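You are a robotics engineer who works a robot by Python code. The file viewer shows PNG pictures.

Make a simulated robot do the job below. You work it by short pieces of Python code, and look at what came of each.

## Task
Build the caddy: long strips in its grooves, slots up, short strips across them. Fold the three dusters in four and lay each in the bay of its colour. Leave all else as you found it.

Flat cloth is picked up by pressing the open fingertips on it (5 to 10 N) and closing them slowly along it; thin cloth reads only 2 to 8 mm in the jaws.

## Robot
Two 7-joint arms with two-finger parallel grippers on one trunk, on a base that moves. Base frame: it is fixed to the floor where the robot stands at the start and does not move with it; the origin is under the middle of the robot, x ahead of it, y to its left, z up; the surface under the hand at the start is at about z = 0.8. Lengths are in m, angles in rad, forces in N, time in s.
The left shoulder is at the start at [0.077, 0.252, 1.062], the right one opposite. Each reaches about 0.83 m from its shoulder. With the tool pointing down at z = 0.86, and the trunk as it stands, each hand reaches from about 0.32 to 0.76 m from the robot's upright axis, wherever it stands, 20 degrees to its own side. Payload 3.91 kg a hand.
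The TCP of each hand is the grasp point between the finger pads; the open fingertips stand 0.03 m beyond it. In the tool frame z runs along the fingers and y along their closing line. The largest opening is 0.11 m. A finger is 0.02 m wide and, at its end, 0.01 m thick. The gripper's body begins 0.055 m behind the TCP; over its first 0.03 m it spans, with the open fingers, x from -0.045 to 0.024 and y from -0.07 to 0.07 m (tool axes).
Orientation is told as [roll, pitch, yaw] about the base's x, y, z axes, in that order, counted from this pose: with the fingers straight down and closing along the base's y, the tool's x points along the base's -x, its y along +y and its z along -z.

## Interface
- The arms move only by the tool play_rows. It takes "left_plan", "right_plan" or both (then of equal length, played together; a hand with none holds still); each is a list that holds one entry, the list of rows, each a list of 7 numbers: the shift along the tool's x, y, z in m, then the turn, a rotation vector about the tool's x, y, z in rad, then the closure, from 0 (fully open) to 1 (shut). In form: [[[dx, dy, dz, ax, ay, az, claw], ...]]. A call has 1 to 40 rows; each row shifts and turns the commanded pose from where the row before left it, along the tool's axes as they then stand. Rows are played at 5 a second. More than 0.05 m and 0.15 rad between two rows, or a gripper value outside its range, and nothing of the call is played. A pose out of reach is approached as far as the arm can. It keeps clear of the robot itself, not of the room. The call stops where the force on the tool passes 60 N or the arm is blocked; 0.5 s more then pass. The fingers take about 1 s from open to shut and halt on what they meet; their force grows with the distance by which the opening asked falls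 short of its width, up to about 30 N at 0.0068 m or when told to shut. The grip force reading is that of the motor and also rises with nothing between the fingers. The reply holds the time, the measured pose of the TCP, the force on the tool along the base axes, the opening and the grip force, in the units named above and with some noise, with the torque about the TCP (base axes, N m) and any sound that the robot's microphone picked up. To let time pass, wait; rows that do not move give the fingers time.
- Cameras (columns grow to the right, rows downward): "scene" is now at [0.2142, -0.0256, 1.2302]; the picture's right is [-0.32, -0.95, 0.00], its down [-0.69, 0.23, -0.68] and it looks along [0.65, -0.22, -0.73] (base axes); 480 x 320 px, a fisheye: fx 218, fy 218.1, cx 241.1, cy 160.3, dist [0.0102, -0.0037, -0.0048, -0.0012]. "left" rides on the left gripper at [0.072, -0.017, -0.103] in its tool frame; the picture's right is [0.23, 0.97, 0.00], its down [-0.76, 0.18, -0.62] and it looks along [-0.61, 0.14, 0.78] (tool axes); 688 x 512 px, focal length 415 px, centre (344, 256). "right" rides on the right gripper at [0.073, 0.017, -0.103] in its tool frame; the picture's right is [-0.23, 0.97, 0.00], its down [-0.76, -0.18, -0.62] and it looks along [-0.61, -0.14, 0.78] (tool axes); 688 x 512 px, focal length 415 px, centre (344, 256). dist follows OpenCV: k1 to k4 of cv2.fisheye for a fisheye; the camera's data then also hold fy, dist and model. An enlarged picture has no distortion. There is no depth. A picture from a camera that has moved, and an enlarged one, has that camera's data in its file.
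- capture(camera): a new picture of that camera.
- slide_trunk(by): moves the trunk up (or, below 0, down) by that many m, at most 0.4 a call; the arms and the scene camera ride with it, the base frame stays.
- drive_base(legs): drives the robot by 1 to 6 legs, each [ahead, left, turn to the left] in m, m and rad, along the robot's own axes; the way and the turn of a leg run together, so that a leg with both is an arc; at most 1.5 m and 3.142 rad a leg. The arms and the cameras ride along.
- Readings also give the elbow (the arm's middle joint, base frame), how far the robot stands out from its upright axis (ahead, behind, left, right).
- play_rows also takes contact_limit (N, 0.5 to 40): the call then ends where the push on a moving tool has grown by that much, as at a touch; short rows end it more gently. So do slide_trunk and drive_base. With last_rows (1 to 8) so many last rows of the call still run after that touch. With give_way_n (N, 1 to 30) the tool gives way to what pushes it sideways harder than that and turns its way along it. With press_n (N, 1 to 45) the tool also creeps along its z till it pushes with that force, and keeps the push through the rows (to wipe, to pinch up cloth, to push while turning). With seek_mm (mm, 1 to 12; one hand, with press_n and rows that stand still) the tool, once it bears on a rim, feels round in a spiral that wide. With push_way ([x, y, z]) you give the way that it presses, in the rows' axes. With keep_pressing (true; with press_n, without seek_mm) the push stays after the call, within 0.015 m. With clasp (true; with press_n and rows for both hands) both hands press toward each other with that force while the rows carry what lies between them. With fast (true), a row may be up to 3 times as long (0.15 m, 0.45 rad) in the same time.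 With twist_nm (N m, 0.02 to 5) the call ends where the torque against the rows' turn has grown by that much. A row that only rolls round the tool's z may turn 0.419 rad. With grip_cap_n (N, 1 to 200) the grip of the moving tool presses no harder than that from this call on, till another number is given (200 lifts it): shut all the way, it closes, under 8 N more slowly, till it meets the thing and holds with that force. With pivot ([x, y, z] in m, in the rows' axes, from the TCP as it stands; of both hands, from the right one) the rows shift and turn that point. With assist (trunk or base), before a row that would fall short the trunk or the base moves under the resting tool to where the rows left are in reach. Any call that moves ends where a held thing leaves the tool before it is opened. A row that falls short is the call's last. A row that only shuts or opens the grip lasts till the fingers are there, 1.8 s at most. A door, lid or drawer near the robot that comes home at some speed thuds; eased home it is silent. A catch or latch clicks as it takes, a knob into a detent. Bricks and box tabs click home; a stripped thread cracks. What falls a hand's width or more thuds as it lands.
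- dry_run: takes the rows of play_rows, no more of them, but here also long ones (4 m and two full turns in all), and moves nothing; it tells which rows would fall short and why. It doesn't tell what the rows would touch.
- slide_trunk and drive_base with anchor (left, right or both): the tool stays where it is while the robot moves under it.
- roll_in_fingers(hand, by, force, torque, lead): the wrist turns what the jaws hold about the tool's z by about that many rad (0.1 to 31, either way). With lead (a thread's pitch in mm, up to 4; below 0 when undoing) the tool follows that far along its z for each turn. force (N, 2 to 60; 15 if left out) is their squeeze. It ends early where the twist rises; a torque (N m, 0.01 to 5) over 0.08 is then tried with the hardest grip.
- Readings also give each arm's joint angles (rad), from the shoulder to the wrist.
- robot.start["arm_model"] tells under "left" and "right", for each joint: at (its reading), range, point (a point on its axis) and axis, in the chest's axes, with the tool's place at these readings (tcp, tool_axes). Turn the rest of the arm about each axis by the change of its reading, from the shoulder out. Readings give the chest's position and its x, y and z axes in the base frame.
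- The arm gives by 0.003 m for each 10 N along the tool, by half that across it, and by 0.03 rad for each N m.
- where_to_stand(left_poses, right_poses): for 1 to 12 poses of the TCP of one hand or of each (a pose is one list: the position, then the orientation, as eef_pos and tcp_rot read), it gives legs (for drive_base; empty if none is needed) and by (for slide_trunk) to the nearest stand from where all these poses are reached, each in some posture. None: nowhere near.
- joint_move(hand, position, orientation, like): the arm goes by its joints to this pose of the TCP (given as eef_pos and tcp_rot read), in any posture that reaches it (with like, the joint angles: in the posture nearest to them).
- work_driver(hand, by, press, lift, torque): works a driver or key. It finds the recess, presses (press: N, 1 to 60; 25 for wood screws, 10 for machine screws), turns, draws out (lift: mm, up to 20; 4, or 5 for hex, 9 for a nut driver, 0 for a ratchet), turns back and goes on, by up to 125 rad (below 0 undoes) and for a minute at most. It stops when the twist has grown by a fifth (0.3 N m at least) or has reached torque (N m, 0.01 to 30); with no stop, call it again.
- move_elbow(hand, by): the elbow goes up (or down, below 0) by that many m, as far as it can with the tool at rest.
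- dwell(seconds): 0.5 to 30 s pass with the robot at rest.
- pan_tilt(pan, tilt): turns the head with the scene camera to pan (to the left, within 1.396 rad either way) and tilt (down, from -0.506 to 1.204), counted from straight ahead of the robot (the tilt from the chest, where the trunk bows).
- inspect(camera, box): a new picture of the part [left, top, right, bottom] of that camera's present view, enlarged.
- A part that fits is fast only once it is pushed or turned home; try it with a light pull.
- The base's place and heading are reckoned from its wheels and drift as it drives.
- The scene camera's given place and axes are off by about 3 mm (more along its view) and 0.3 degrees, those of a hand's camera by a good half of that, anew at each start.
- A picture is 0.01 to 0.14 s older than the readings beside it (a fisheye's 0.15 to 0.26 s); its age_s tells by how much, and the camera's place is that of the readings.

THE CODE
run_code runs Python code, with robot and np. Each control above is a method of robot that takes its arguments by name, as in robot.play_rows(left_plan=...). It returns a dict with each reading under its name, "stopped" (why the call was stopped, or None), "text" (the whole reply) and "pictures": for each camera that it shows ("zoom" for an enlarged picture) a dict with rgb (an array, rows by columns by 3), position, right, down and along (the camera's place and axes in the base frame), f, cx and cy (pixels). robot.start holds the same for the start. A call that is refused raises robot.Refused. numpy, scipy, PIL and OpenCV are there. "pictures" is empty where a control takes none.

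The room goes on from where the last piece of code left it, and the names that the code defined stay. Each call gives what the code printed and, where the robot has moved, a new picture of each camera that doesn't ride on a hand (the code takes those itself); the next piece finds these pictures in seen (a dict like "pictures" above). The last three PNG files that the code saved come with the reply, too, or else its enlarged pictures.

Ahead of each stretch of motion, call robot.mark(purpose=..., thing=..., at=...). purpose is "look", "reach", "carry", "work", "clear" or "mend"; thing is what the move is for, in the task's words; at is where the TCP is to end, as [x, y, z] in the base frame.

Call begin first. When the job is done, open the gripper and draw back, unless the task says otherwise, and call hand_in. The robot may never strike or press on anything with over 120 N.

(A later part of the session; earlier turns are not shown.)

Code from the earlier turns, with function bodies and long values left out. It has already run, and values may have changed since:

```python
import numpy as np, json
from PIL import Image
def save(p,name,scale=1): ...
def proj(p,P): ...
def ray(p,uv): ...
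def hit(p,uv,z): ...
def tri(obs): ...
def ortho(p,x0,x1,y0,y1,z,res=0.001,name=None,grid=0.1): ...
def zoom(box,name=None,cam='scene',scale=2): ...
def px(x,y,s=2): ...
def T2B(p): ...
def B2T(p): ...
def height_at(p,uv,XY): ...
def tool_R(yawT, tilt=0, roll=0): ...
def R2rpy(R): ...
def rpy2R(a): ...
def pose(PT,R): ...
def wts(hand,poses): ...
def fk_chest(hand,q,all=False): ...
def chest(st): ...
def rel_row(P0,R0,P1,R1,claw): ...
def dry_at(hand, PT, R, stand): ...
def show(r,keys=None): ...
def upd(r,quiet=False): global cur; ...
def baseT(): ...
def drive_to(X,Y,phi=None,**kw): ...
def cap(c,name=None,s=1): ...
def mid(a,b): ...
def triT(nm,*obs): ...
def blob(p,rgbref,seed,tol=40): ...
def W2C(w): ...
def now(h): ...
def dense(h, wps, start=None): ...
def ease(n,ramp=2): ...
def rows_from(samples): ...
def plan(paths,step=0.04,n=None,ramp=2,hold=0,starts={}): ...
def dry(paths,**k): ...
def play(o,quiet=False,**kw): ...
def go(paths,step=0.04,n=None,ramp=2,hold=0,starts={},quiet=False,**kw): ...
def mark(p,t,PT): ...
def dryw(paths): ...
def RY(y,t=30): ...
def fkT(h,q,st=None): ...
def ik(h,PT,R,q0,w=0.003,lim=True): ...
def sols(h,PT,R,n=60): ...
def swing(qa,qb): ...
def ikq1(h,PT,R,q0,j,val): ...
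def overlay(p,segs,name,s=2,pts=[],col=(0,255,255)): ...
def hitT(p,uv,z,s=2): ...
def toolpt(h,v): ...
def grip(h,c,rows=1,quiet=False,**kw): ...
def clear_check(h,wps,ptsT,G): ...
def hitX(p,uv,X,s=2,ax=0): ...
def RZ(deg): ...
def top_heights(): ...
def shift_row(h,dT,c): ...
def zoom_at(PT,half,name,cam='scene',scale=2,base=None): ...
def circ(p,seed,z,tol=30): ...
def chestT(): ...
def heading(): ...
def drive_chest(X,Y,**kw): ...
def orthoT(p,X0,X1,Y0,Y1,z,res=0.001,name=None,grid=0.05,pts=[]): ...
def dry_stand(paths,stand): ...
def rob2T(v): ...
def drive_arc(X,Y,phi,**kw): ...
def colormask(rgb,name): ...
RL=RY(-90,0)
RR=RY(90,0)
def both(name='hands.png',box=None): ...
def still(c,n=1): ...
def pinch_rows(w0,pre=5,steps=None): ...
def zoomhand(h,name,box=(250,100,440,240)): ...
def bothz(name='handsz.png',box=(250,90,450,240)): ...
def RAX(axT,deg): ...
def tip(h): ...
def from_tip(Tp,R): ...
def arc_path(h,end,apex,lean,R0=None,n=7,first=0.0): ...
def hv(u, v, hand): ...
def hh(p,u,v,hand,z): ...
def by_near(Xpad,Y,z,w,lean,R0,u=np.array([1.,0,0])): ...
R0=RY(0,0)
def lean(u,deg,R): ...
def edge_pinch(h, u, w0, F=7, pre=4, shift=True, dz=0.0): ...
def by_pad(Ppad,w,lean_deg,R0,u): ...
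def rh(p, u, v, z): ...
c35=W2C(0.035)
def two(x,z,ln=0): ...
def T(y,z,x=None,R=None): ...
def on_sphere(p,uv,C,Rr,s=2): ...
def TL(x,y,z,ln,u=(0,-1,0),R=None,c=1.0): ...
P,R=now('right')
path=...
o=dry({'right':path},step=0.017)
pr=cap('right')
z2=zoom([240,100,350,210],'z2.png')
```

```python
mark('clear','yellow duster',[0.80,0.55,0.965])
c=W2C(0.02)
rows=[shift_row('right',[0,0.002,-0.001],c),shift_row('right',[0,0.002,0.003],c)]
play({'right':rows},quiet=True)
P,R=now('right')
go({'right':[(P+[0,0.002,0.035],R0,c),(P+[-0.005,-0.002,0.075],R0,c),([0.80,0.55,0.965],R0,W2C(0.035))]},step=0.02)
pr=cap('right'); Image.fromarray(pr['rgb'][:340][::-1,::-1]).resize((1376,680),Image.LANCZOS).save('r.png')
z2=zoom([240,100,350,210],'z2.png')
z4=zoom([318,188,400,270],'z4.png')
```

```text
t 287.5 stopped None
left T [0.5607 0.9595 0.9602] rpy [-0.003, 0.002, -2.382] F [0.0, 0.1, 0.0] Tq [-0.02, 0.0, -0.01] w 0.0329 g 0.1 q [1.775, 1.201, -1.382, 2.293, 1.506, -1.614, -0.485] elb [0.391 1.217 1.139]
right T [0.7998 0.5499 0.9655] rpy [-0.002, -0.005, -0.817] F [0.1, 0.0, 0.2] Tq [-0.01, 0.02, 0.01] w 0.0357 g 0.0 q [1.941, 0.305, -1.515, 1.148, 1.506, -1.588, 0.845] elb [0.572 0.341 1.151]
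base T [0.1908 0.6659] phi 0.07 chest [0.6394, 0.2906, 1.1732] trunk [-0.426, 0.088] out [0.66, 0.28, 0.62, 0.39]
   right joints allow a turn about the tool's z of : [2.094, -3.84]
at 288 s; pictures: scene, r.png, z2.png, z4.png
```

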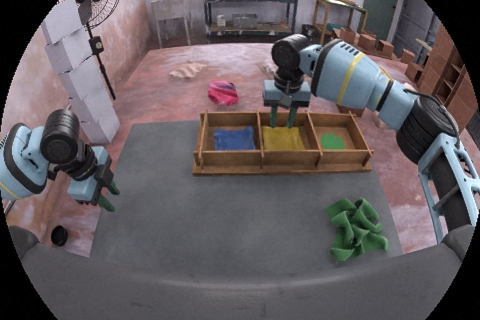

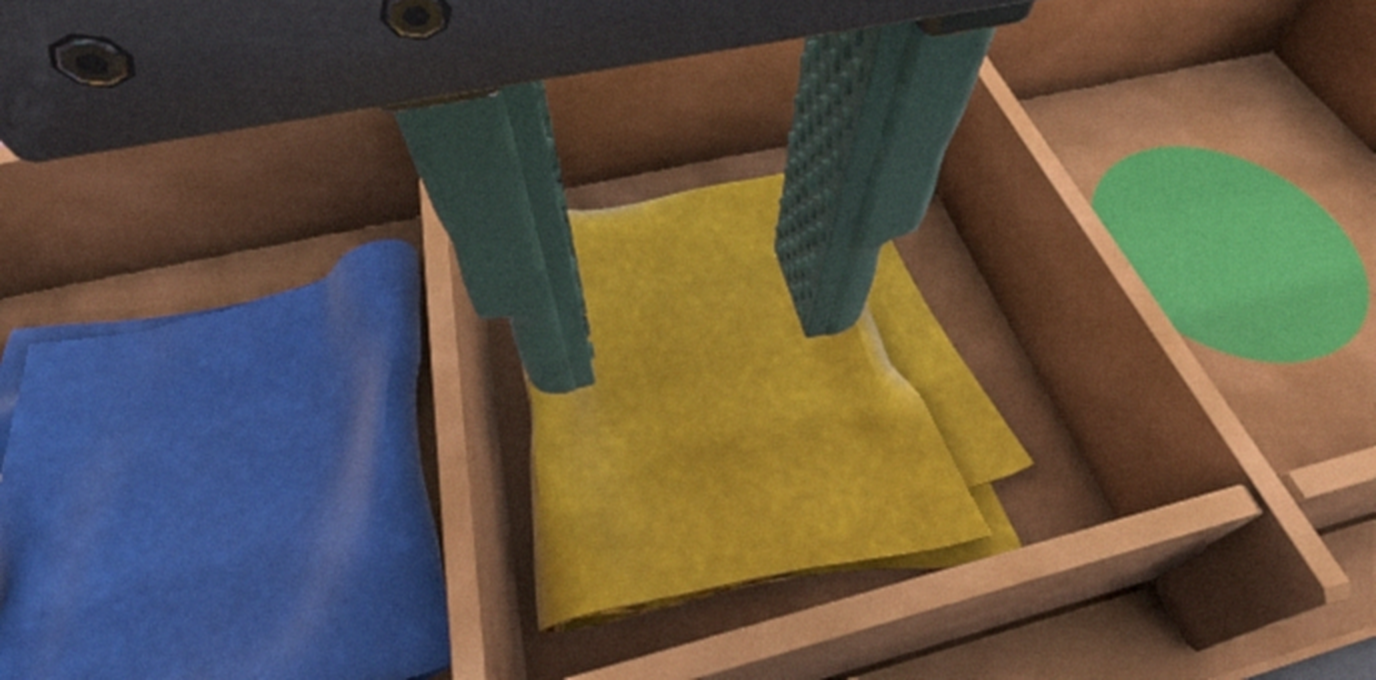

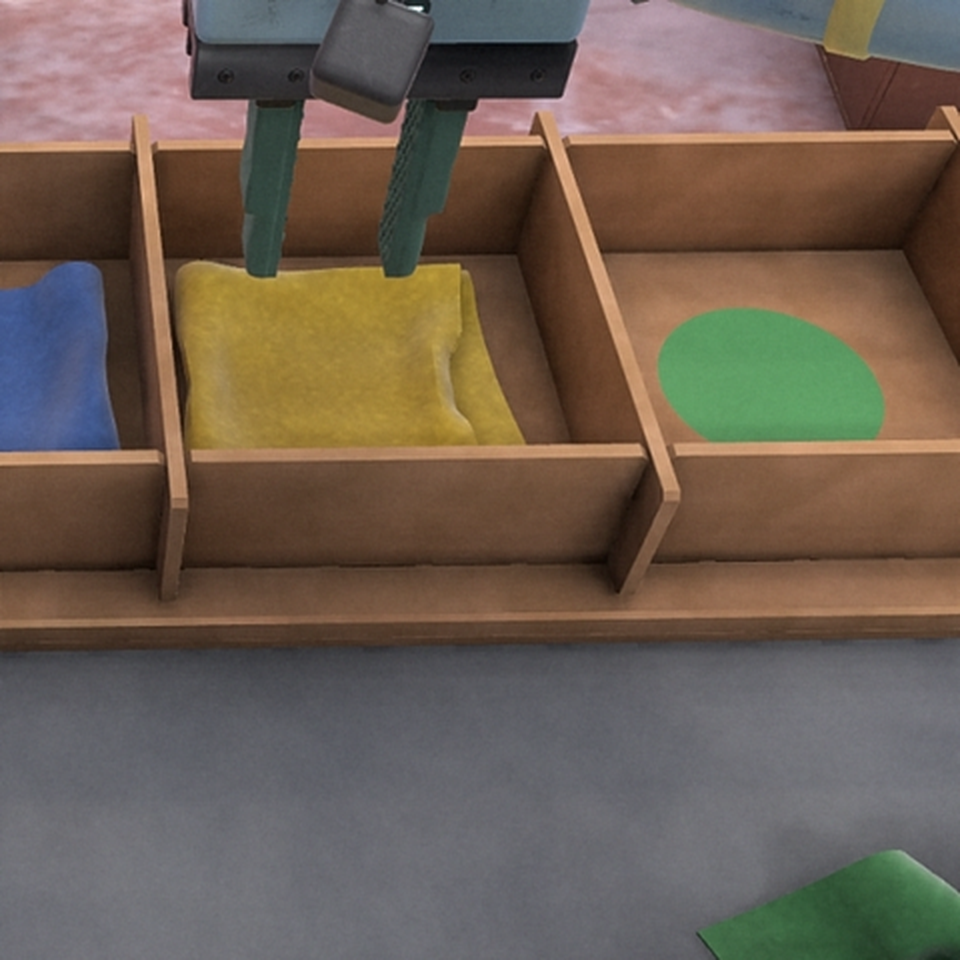

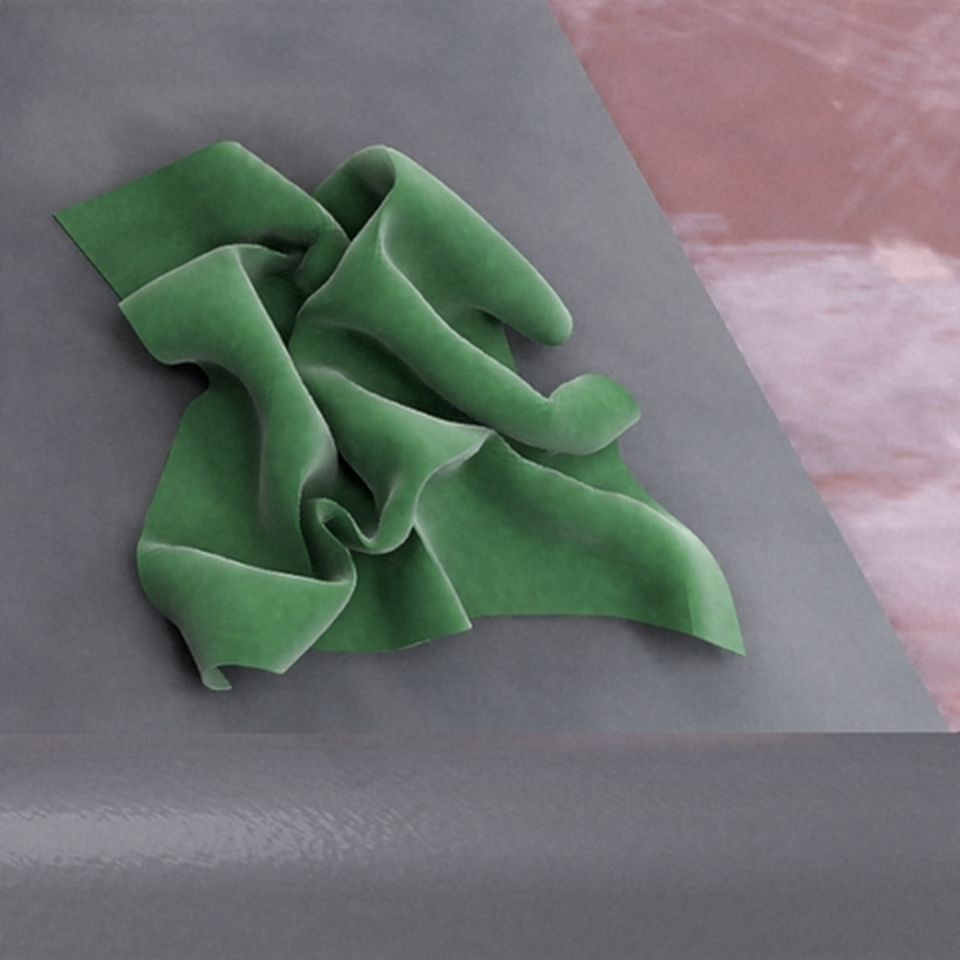

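```python
for nm,(u,v),z in [('A',(55,215),0.809),('C',(745,656),0.809),('B',(215,688),0.81),('B',(215,688),0.825),('e',(470,628),0.812),('f',(122,302),0.825),('g',(570,335),0.815),('h',(640,410),0.82),('i',(385,148),0.83)]:
    print(nm,z,hitT(z4,(u,v),z).round(3))
z5=zoom([322,228,366,272],'z5.png')
z6=zoom([345,192,395,242],'z6.png')
orthoT(z4,0.42,0.70,0.18,0.48,0.815,0.0003,'o.png',0.05)
```

```text
A 0.809 [0.612 0.435 0.809]
C 0.809 [0.465 0.258 0.809]
B 0.81 [0.455 0.426 0.81 ]
B 0.825 [0.453 0.433 0.825]
e 0.812 [0.472 0.342 0.812]
f 0.825 [0.572 0.427 0.825]
g 0.815 [0.564 0.27  0.815]
h 0.82 [0.537 0.262 0.82 ]
i 0.83 [0.629 0.317 0.83 ]
at 288 s; pictures: z5.png, z6.png, o.png
```

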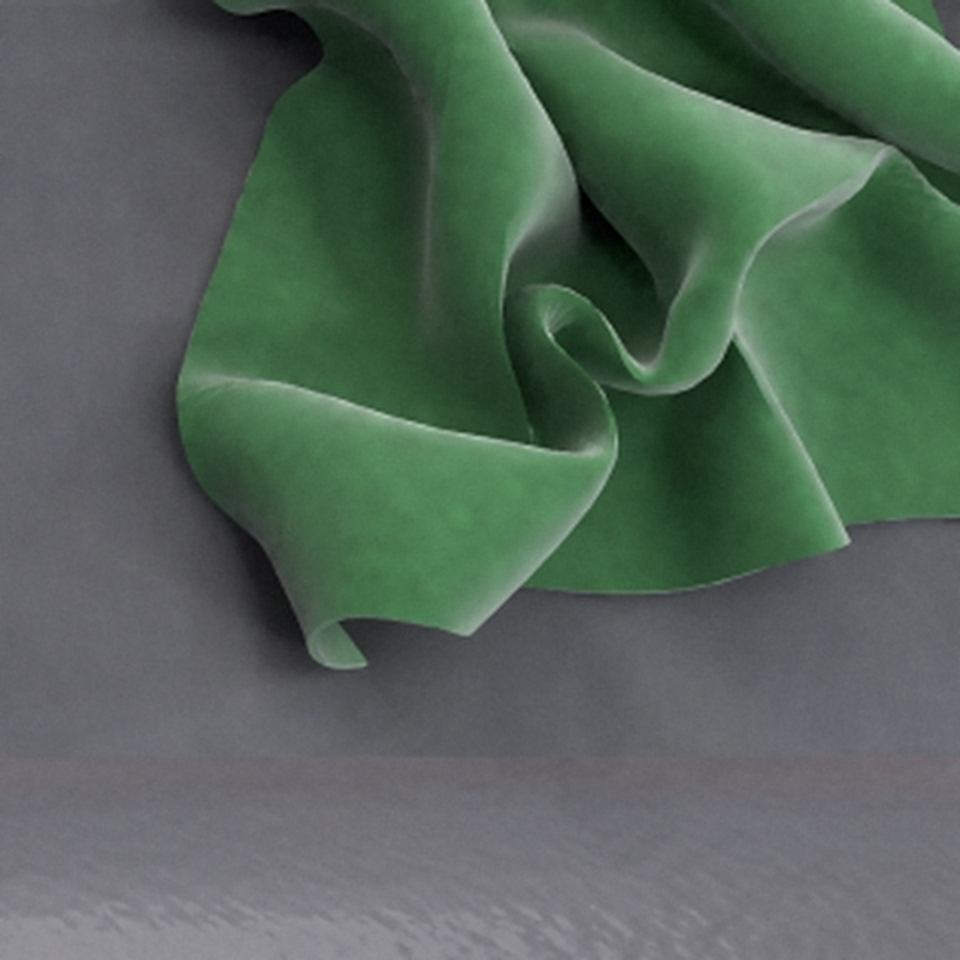

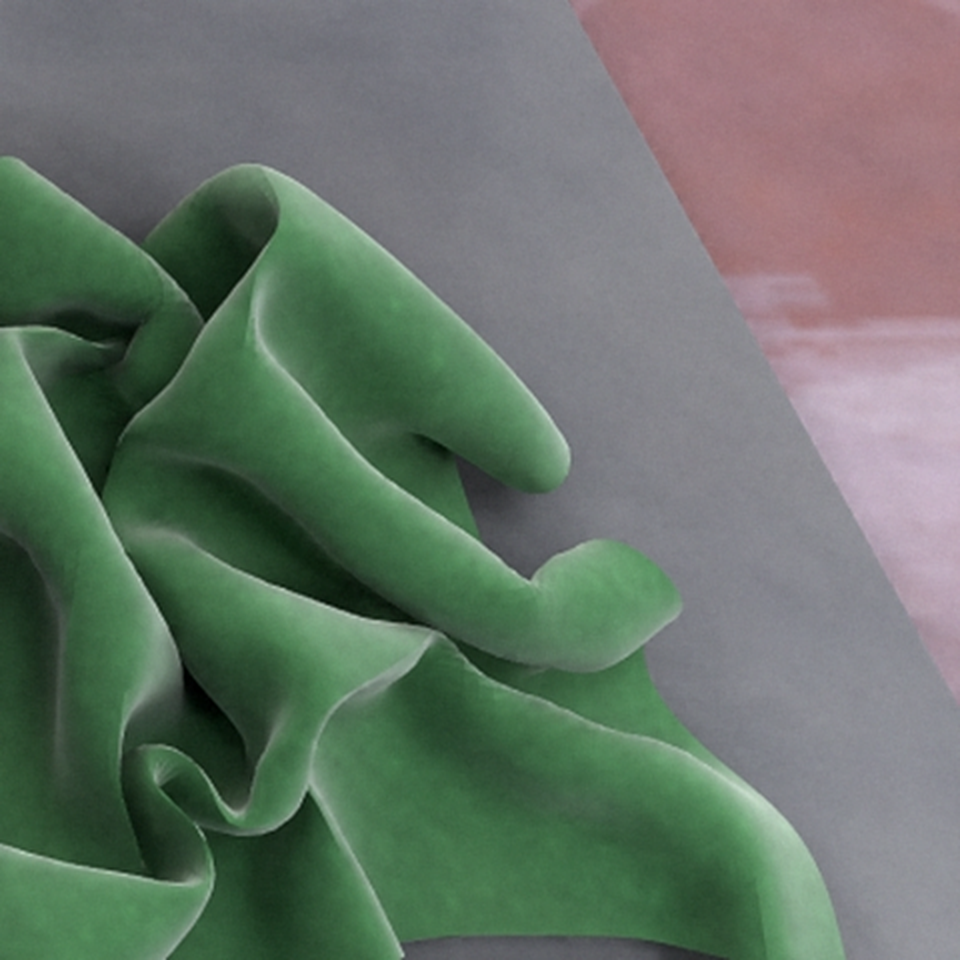

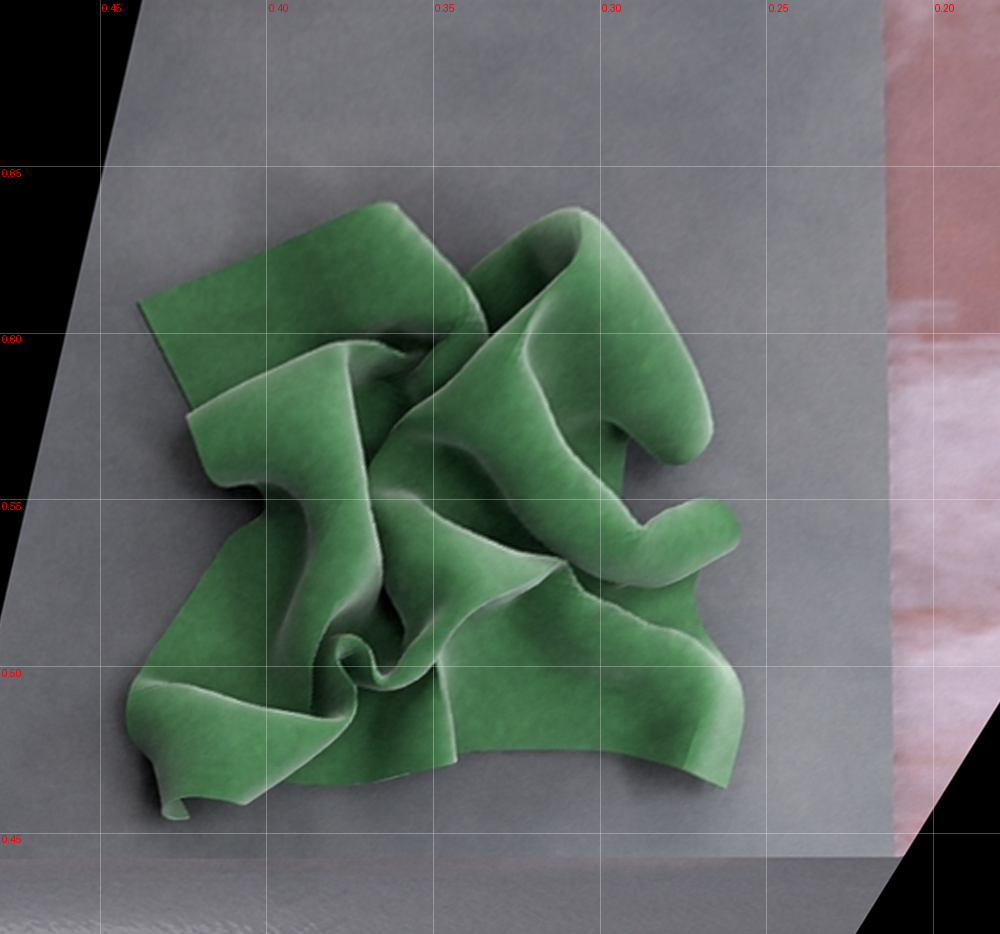

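```python
for st in [(0.185,0.45,0),(0.185,0.42,0),(0.175,0.45,0)]:
    print(st)
    dry_stand({'left':[([0.50,0.50,0.93],RL,None),([0.462,0.418,0.84],RL,None),([0.47,0.50,0.98],RL,None),([0.47,0.55,1.09],RL,None),([0.70,0.55,0.95],RL,None)],
               'right':[([0.50,0.27,0.93],RR,None),([0.48,0.275,0.84],RR,None),([0.47,0.30,0.98],RR,None),([0.47,0.32,1.09],RR,None),([0.70,0.32,0.95],RR,None)]},st)
    dry_stand({'right':[([0.58,0.30,1.09],R0,None),([0.58,0.60,0.95],R0,None),([0.838,0.22,1.04],R0,None),([0.838,0.32,0.95],R0,None),([0.838,0.397,0.864],R0,None)]},st)
```

```text
(0.185, 0.45, 0)
right hand would fall short: row 3 (row 3: joint 4 at its end (1 is at the shoulder); short by 0.024 m and 0.0 rad; another posture of the arm reaches the last pose; with assist the robot looks for a place from which the rows are in reach)
every row is in reach
(0.185, 0.42, 0)
every row is in reach
right hand would fall short: row 2, 5 (row 2: the arm would meet the robot's body; short by 0.004 m and 0.0 rad; the last pose is in reach with the trunk moved by -0.05 m; with assist the robot looks for a place from which the rows are in reach)
(0.175, 0.45, 0)
every row is in reach
right hand would fall short: row 5 (row 5: the arm is stretched; short by 0.021 m and 0.0 rad; the last pose is in reach with the trunk moved by -0.05 m; with assist the robot looks for a place from which the rows are in reach)
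at 288 s; pictures: scene
```

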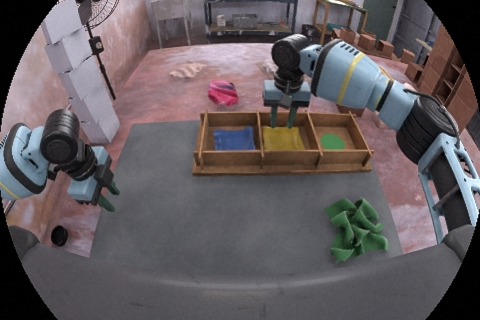

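```python
mark('reach','green duster',[0.795,0.335,0.965])
upd(drive_to(0.185,0.45))
ps=cap('scene')
z4=zoom_at([0.535,0.35,0.82],48,'z4.png',base=ps)
z5=zoom_at([0.475,0.41,0.82],20,'z5.png',base=ps)
```

```text
t 290.2 stopped None
left T [0.5537 0.7454 0.9601] rpy [-0.002, 0.002, -2.379] F [0.4, 0.1, 0.1] Tq [0.01, 0.06, -0.01] w 0.0329 g 0.1 q [1.775, 1.201, -1.382, 2.293, 1.506, -1.616, -0.485] elb [0.383 1.001 1.139]
right T [0.7947 0.3373 0.9654] rpy [-0.004, -0.004, -0.813] F [0.1, -0.2, 0.1] Tq [0.01, 0.02, 0.0] w 0.0357 g 0.1 q [1.941, 0.304, -1.513, 1.148, 1.506, -1.59, 0.845] elb [0.568 0.127 1.151]
base T [0.1826 0.4491] phi 0.36 chest [0.4789, 0.147, 1.1731] trunk [-0.426, 0.088] out [0.66, 0.28, 0.62, 0.39]
at 290 s; pictures: scene, z4.png, z5.png
```

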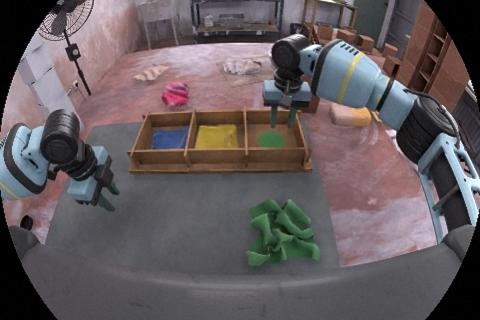

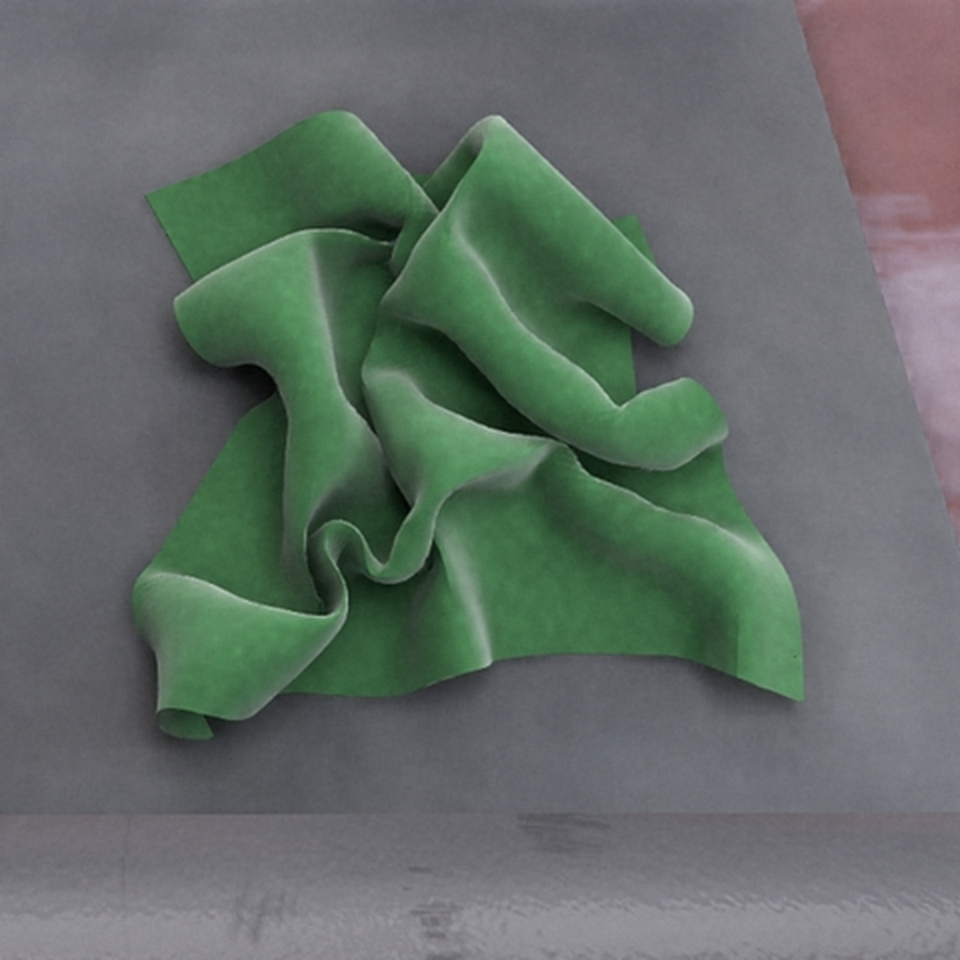

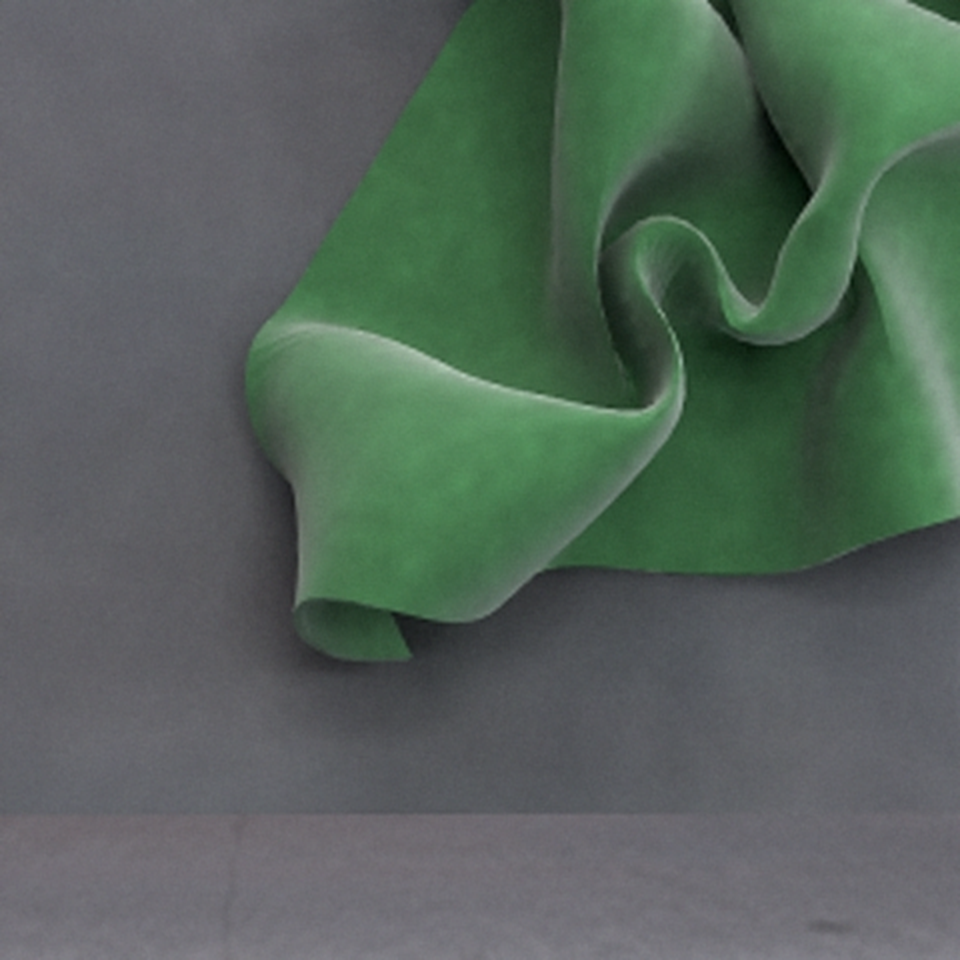

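```python
for nm,(u,v),z in [('A',(147,195),0.809),('C',(803,700),0.809),('D',(635,215),0.809),('Btip',(213,738),0.809),('hem',(660,655),0.809),('hem',(380,696),0.809)]:
    print(nm,z,hitT(z4,(u,v),z).round(3))
PL=np.array([0.475,0.445,0.915]); PR=np.array([0.49,0.265,0.915])
paths={'left':[([0.51,0.58,0.945],RL,c35),(PL,RL,c35)],'right':[([0.69,0.29,0.975],RY(30,0),c35),([0.56,0.265,0.955],RY(75,0),c35),(PR,RR,c35)]}
o=dry(paths,step=0.035)
mark('reach','green duster',PR)
play(o)
La,Ra=both()
```

```text
A 0.809 [0.611 0.434 0.809]
C 0.809 [0.465 0.259 0.809]
D 0.809 [0.605 0.278 0.809]
Btip 0.809 [0.455 0.418 0.809]
hem 0.809 [0.476 0.295 0.809]
hem 0.809 [0.465 0.373 0.809]
rows 15
every row is in reach
t 293.6 stopped None
left T [0.4752 0.4436 0.915 ] rpy [0.002, -0.002, -2.387] F [-0.1, 0.1, 0.4] Tq [-0.01, -0.01, 0.0] w 0.0329 g 0.2 q [1.702, 0.202, -1.543, 2.166, 1.318, -1.7, 0.363] elb [0.557 0.74  1.072]
right T [0.4898 0.2637 0.9149] rpy [0.001, -0.002, 0.756] F [0.0, -0.2, 0.1] Tq [0.02, 0.0, 0.01] w 0.0357 g 0.1 q [1.789, 0.899, -1.613, 2.484, 1.34, -1.546, 0.024] elb [ 0.468 -0.044  1.119]
base T [0.1825 0.4487] phi 0.36 chest [0.4781, 0.1466, 1.1735] trunk [-0.426, 0.088] out [0.45, 0.28, 0.35, 0.56]
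   left joints allow a turn about the tool's z of : [3.316, -2.618]
   right joints allow a turn about the tool's z of : [2.967, -2.967]
at 294 s; pictures: scene, hands.png
```

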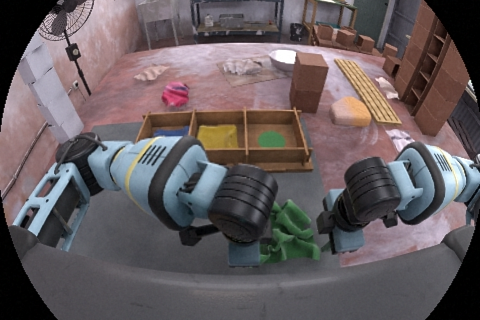

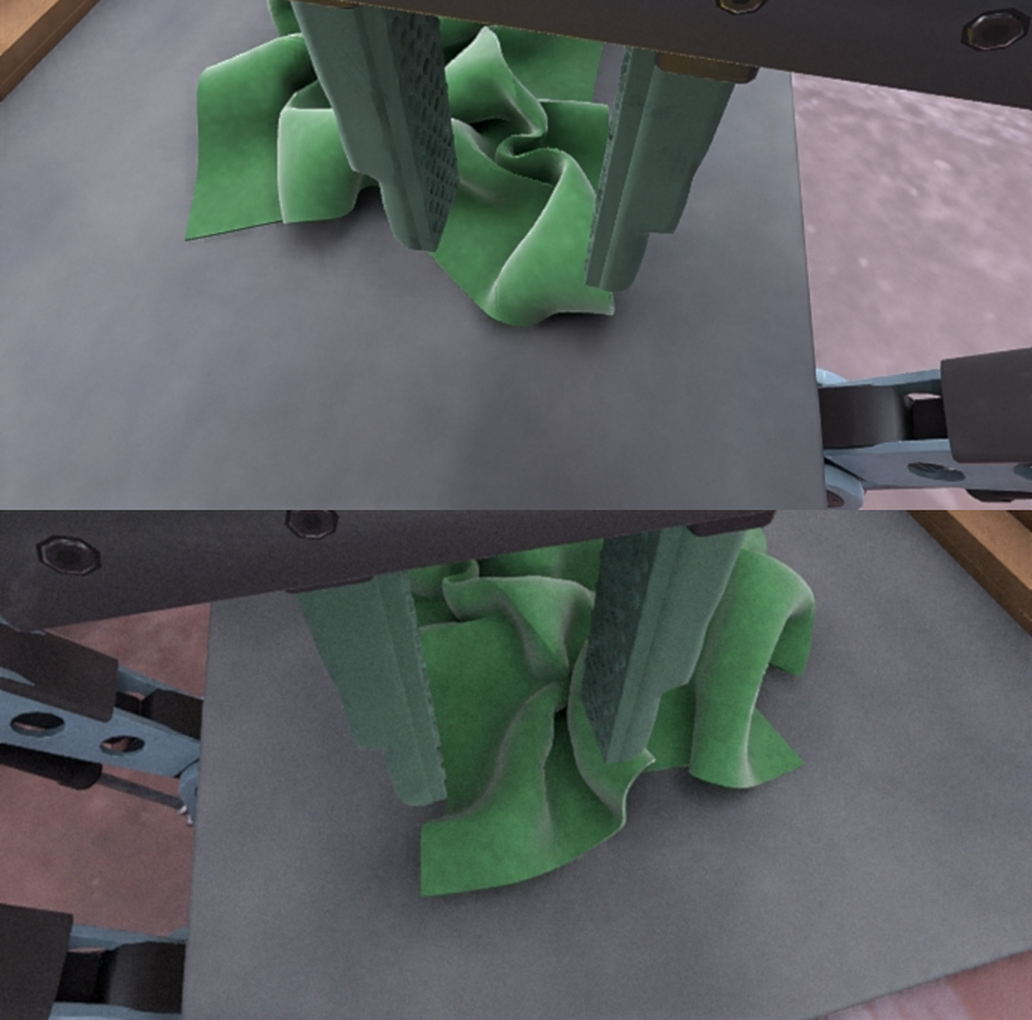

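```python
zl=zoom_at([0.475,0.415,0.82],60,None,cam='left',base=La)
Image.fromarray(zl['rgb'][::-1,::-1]).resize((1032,768),Image.LANCZOS).save('zl.png')
triT('roll front-left',(La,hv(613,312,'left')),(z5,px(296,615)))
triT('shoulder left',(La,hv(515,325,'left')),(z5,px(247,385)))
triT('ridge S',(La,hv(560,155,'left')),(z5,px(682,385)))
triT('C',(Ra,hv(422,895,'right')),(z4,px(803,700)))
triT('D',(Ra,hv(803,763,'right')),(z4,px(635,215)))
triT('A',(La,hv(186,239,'left')),(z4,px(147,195)))
print(hh(Ra,422,895,'right',0.809),hh(Ra,803,763,'right',0.809),hh(La,186,239,'left',0.809))
```

```text
roll front-left [0.4503 0.4365 0.8394] [array([6.9, 7. ]), array([-8.9, 16.2])]
shoulder left [0.4799 0.4417 0.8246] [array([7.5, 6.4]), array([-6.9, 17.7])]
ridge S [0.4763 0.3854 0.8414] [array([6.7, 4.1]), array([-3.5, 17.2])]
C [0.4601 0.258  0.8117] [array([-7.6,  5.4]), array([4.7, 8.1])]
D [0.6077 0.2751 0.7989] [array([-3.6,  0.8]), array([-0.4,  3. ])]
A [0.6111 0.4326 0.8044] [array([ 4.6, -0.4]), array([1.8, 3.3])]
[0.456  0.2572 0.809 ] [0.5993 0.2713 0.809 ] [0.6054 0.4336 0.809 ]
at 294 s; pictures: zl.png
```

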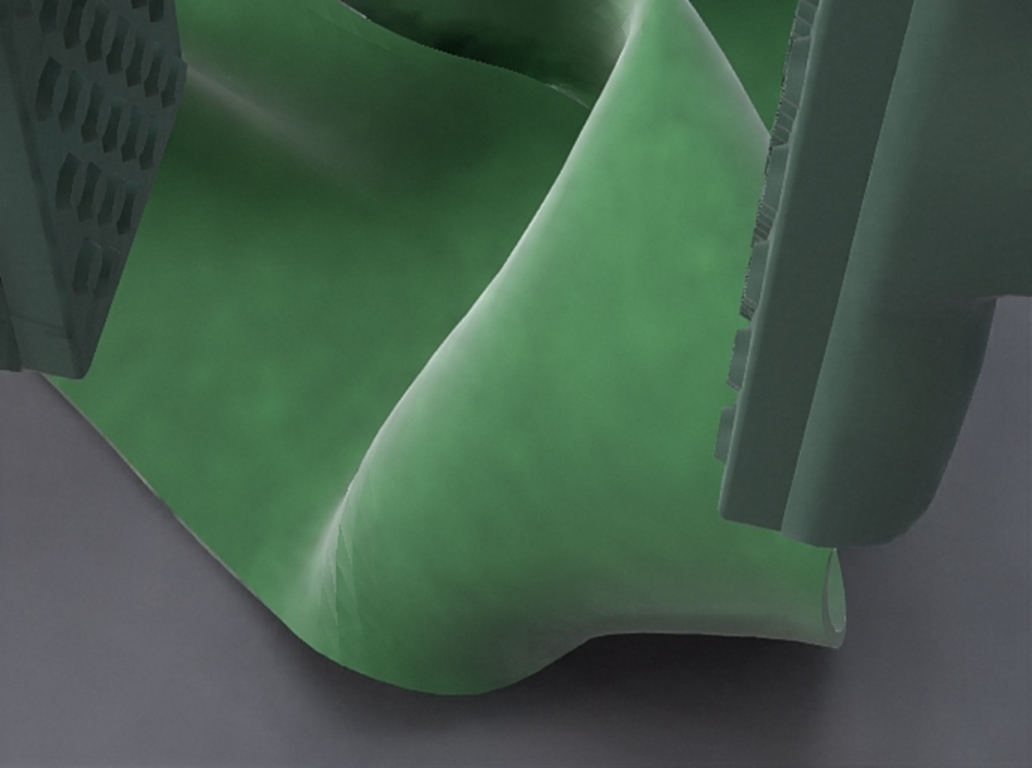

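```python
for z in (0.82,0.83): print(hh(La,613,312,'left',z).round(3),hh(La,500,290,'left',z).round(3))
c56=W2C(0.056)
PL=np.array([0.469,0.411,0.8465]); PR=np.array([0.480,0.277,0.846])
paths={'left':[(PL+[0,0.003,0.04],RL,c56),(PL,RL,c56)],'right':[(PR+[0,0,0.04],RR,c35),(PR,RR,c35)]}
o=dry(paths,step=0.016)
mark('reach','green duster',PR)
play(o)
La,Ra=both()
```

```text
[0.446 0.431 0.82 ] [0.484 0.432 0.82 ]
[0.446 0.435 0.83 ] [0.482 0.436 0.83 ]
rows 7
every row is in reach
t 295.8 stopped None
left T [0.469  0.4114 0.8468] rpy [0.002, -0.002, -2.379] F [0.2, 0.6, 0.2] Tq [-0.08, 0.03, 0.0] w 0.0557 g 0.0 q [1.609, 0.113, -1.679, 2.023, 1.164, -1.602, 0.354] elb [0.548 0.71  1.039]
right T [0.4798 0.2768 0.8459] rpy [0.001, -0.002, 0.756] F [0.0, -0.2, 0.3] Tq [0.01, 0.03, 0.01] w 0.0347 g 0.0 q [1.653, 0.833, -1.742, 2.417, 1.108, -1.47, 0.065] elb [ 0.473 -0.028  1.08 ]
base T [0.1825 0.4487] phi 0.36 chest [0.4781, 0.1467, 1.1735] trunk [-0.426, 0.088] out [0.44, 0.28, 0.33, 0.54]
   left joints allow a turn about the tool's z of : [3.491, -2.793]
   right joints allow a turn about the tool's z of : [3.316, -3.316]
at 296 s; pictures: scene, hands.png
```

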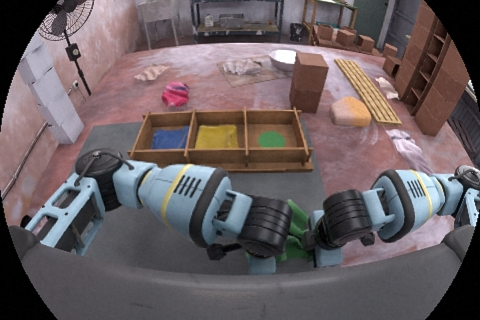

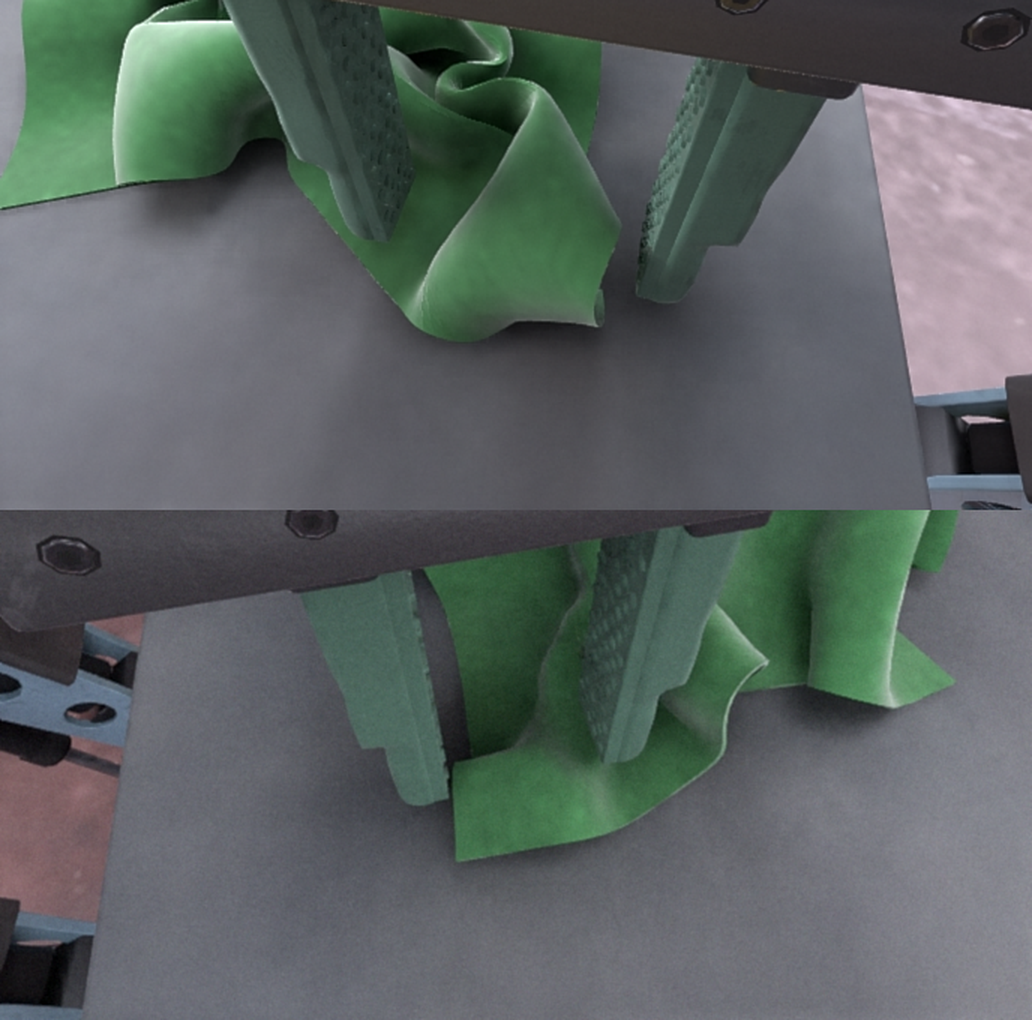

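```python
uX=np.array([1.,0,0])
play({'right':edge_pinch('right',uX,0.035,dz=-0.003)},press_n=7,quiet=True)
rows=[[0,0,0,0,0,0,W2C(w)] for w in (0.046,0.036,0.026,0.016)]+still(1.0,2)
play({'left':rows})
La,Ra=both()
```

```text
t 300.7 stopped None
left T [0.4684 0.412  0.8471] rpy [-0.004, -0.002, -2.379] F [0.4, 0.1, 0.0] Tq [-0.01, 0.06, -0.01] w 0.0025 g 29.5 q [1.607, 0.117, -1.677, 2.023, 1.169, -1.602, 0.351] elb [0.548 0.711 1.038]
right T [0.4939 0.2768 0.8389] rpy [0.002, -0.002, 0.758] F [-2.9, 2.0, 8.5] Tq [0.03, 0.09, 0.0] w 0.0027 g 10.3 q [1.648, 0.826, -1.737, 2.363, 1.112, -1.452, 0.017] elb [ 0.473 -0.027  1.078]
base T [0.1825 0.4487] phi 0.36 chest [0.4776, 0.1473, 1.1735] trunk [-0.426, 0.088] out [0.44, 0.28, 0.33, 0.54]
   left_mean force : [0.27, 0.31, 0.03]
   right_mean force : [-3.25, 2.07, 8.63]
   left joints allow a turn about the tool's z of : [3.491, -2.793]
at 301 s; pictures: scene, hands.png
```

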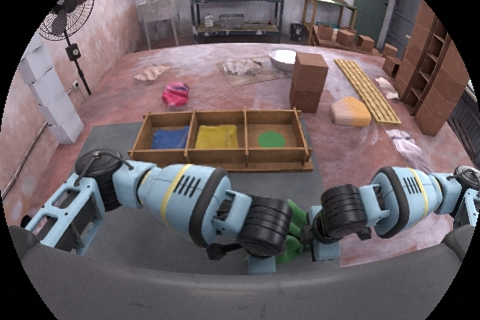

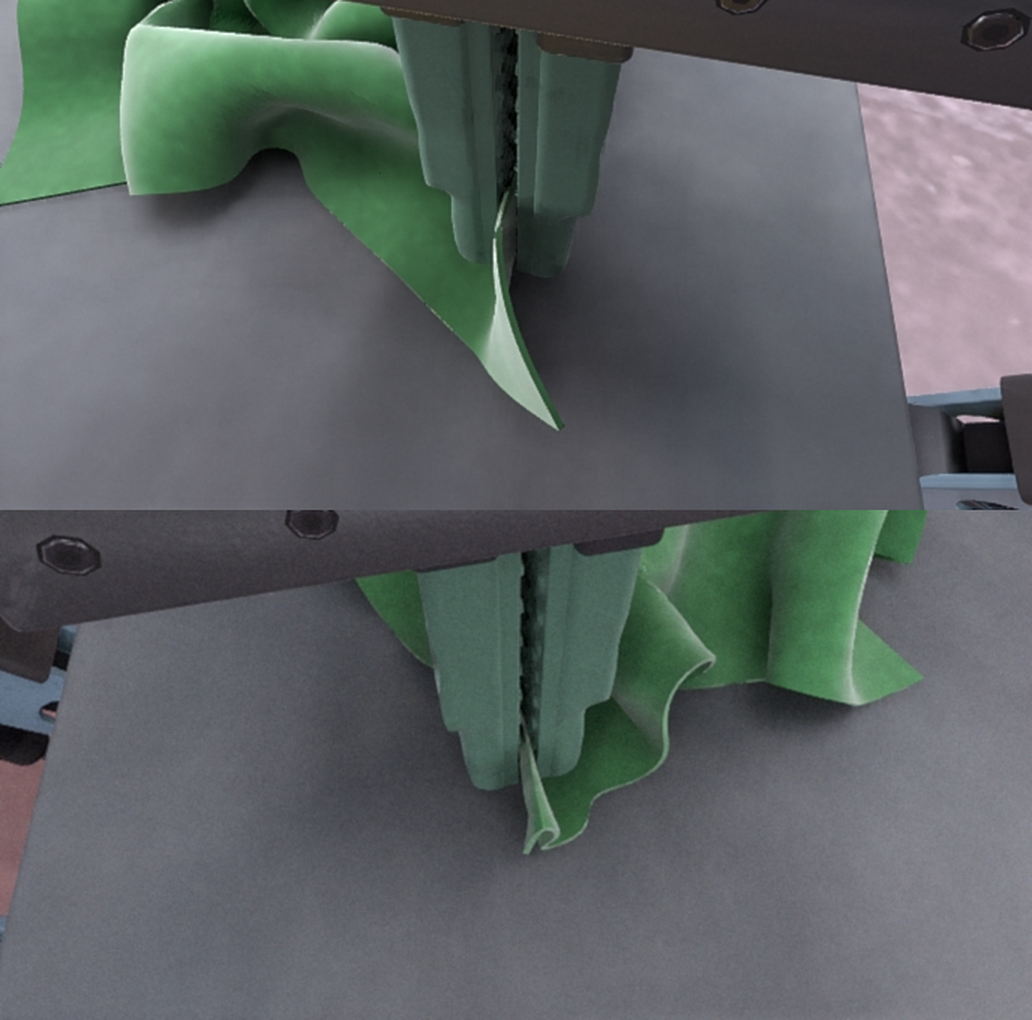

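```python
def TT(R,x,y,z,c=1.0): return ([x,y,z+0.03],R,c)
paths={'left':[TT(RL,0.472,0.415,0.84),TT(RL,0.485,0.455,0.92),TT(RL,0.495,0.50,1.0),TT(RL,0.50,0.535,1.075)],
       'right':[TT(RR,0.495,0.277,0.835),TT(RR,0.50,0.30,0.92),TT(RR,0.50,0.335,1.0),TT(RR,0.50,0.36,1.075)]}
o=dry(paths,step=0.022)
mark('work','green duster',paths['right'][-1][0])
play(o)
La,Ra=both()
z1=zoom([150,150,330,300],'z1.png')
```

```text
rows 14
every row is in reach
t 304.0 stopped None
left T [0.5002 0.532  1.1059] rpy [0.003, -0.004, -2.388] F [-5.8, -5.7, 0.4] Tq [-0.18, 0.24, 0.01] w 0.0025 g 29.7 q [2.189, 0.487, -1.304, 2.229, 1.93, -1.738, 0.218] elb [0.538 0.832 1.234]
right T [0.5006 0.3636 1.1026] rpy [-0.002, -0.005, 0.758] F [6.2, 5.5, -0.2] Tq [0.17, -0.09, 0.0] w 0.0026 g 10.2 q [2.161, 0.497, -1.286, 2.243, 1.92, -1.752, 0.232] elb [0.542 0.064 1.226]
base T [0.1825 0.4487] phi 0.36 chest [0.4781, 0.1466, 1.1733] trunk [-0.426, 0.088] out [0.43, 0.28, 0.45, 0.45]
   left joints allow a turn about the tool's z of : [3.316, -3.142]
   right joints allow a turn about the tool's z of : [3.142, -3.316]
at 305 s; pictures: scene, hands.png, z1.png
```

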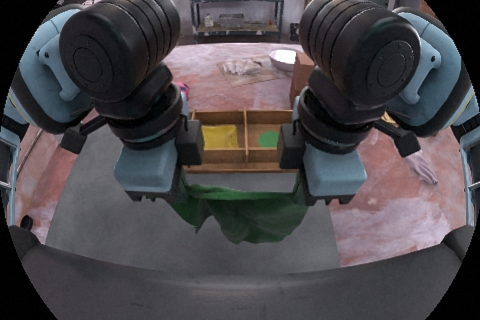

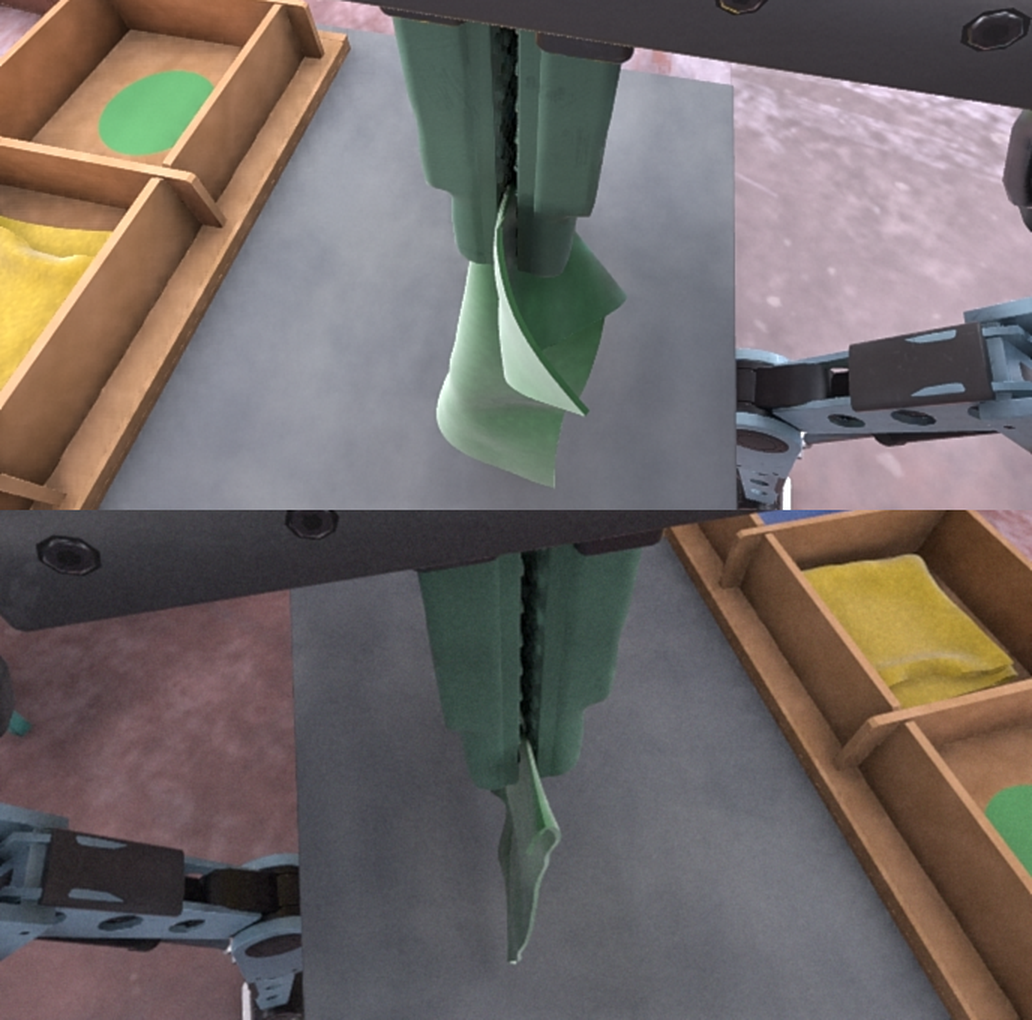

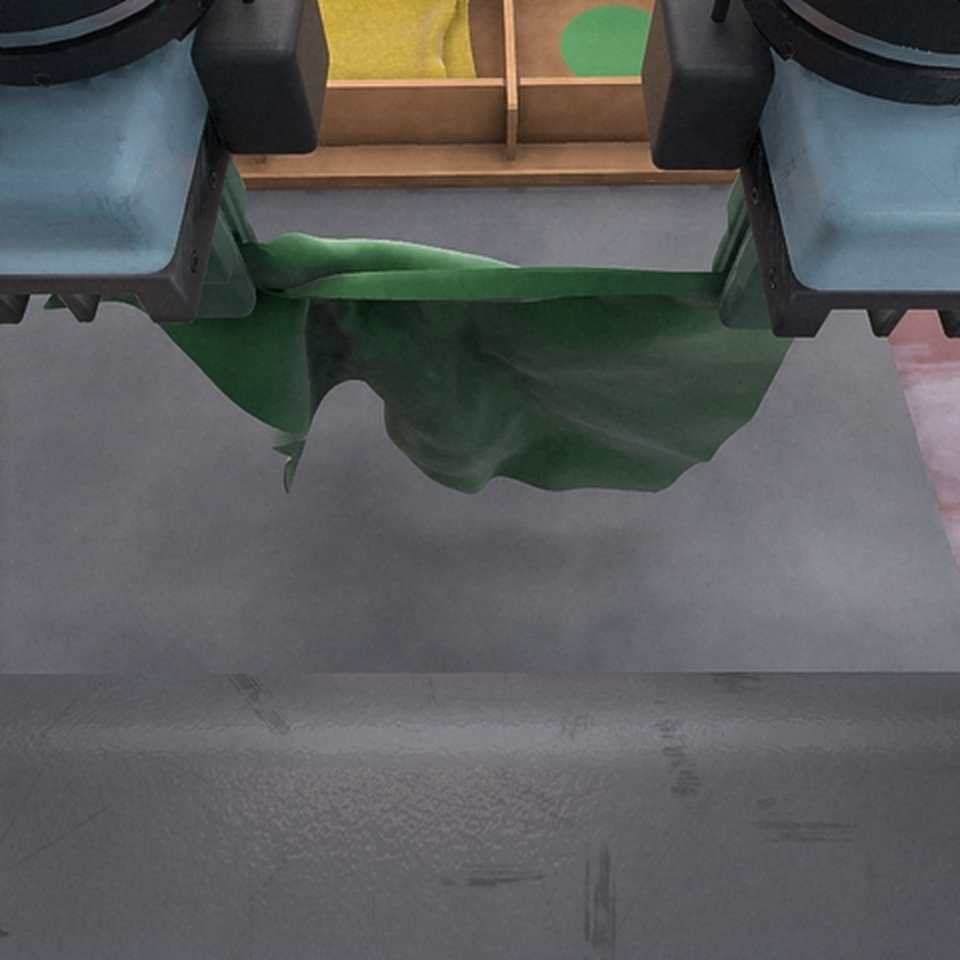

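```python
z2=zoom([165,170,245,250],'z2.png')
zl=zoom_at(tip('left')+[0,0.01,0],110,None,cam='left',base=La)
Image.fromarray(zl['rgb'][::-1,::-1]).resize((1032,768),Image.LANCZOS).save('zl.png')
```

```text
at 308 s; pictures: z2.png, zl.png
```

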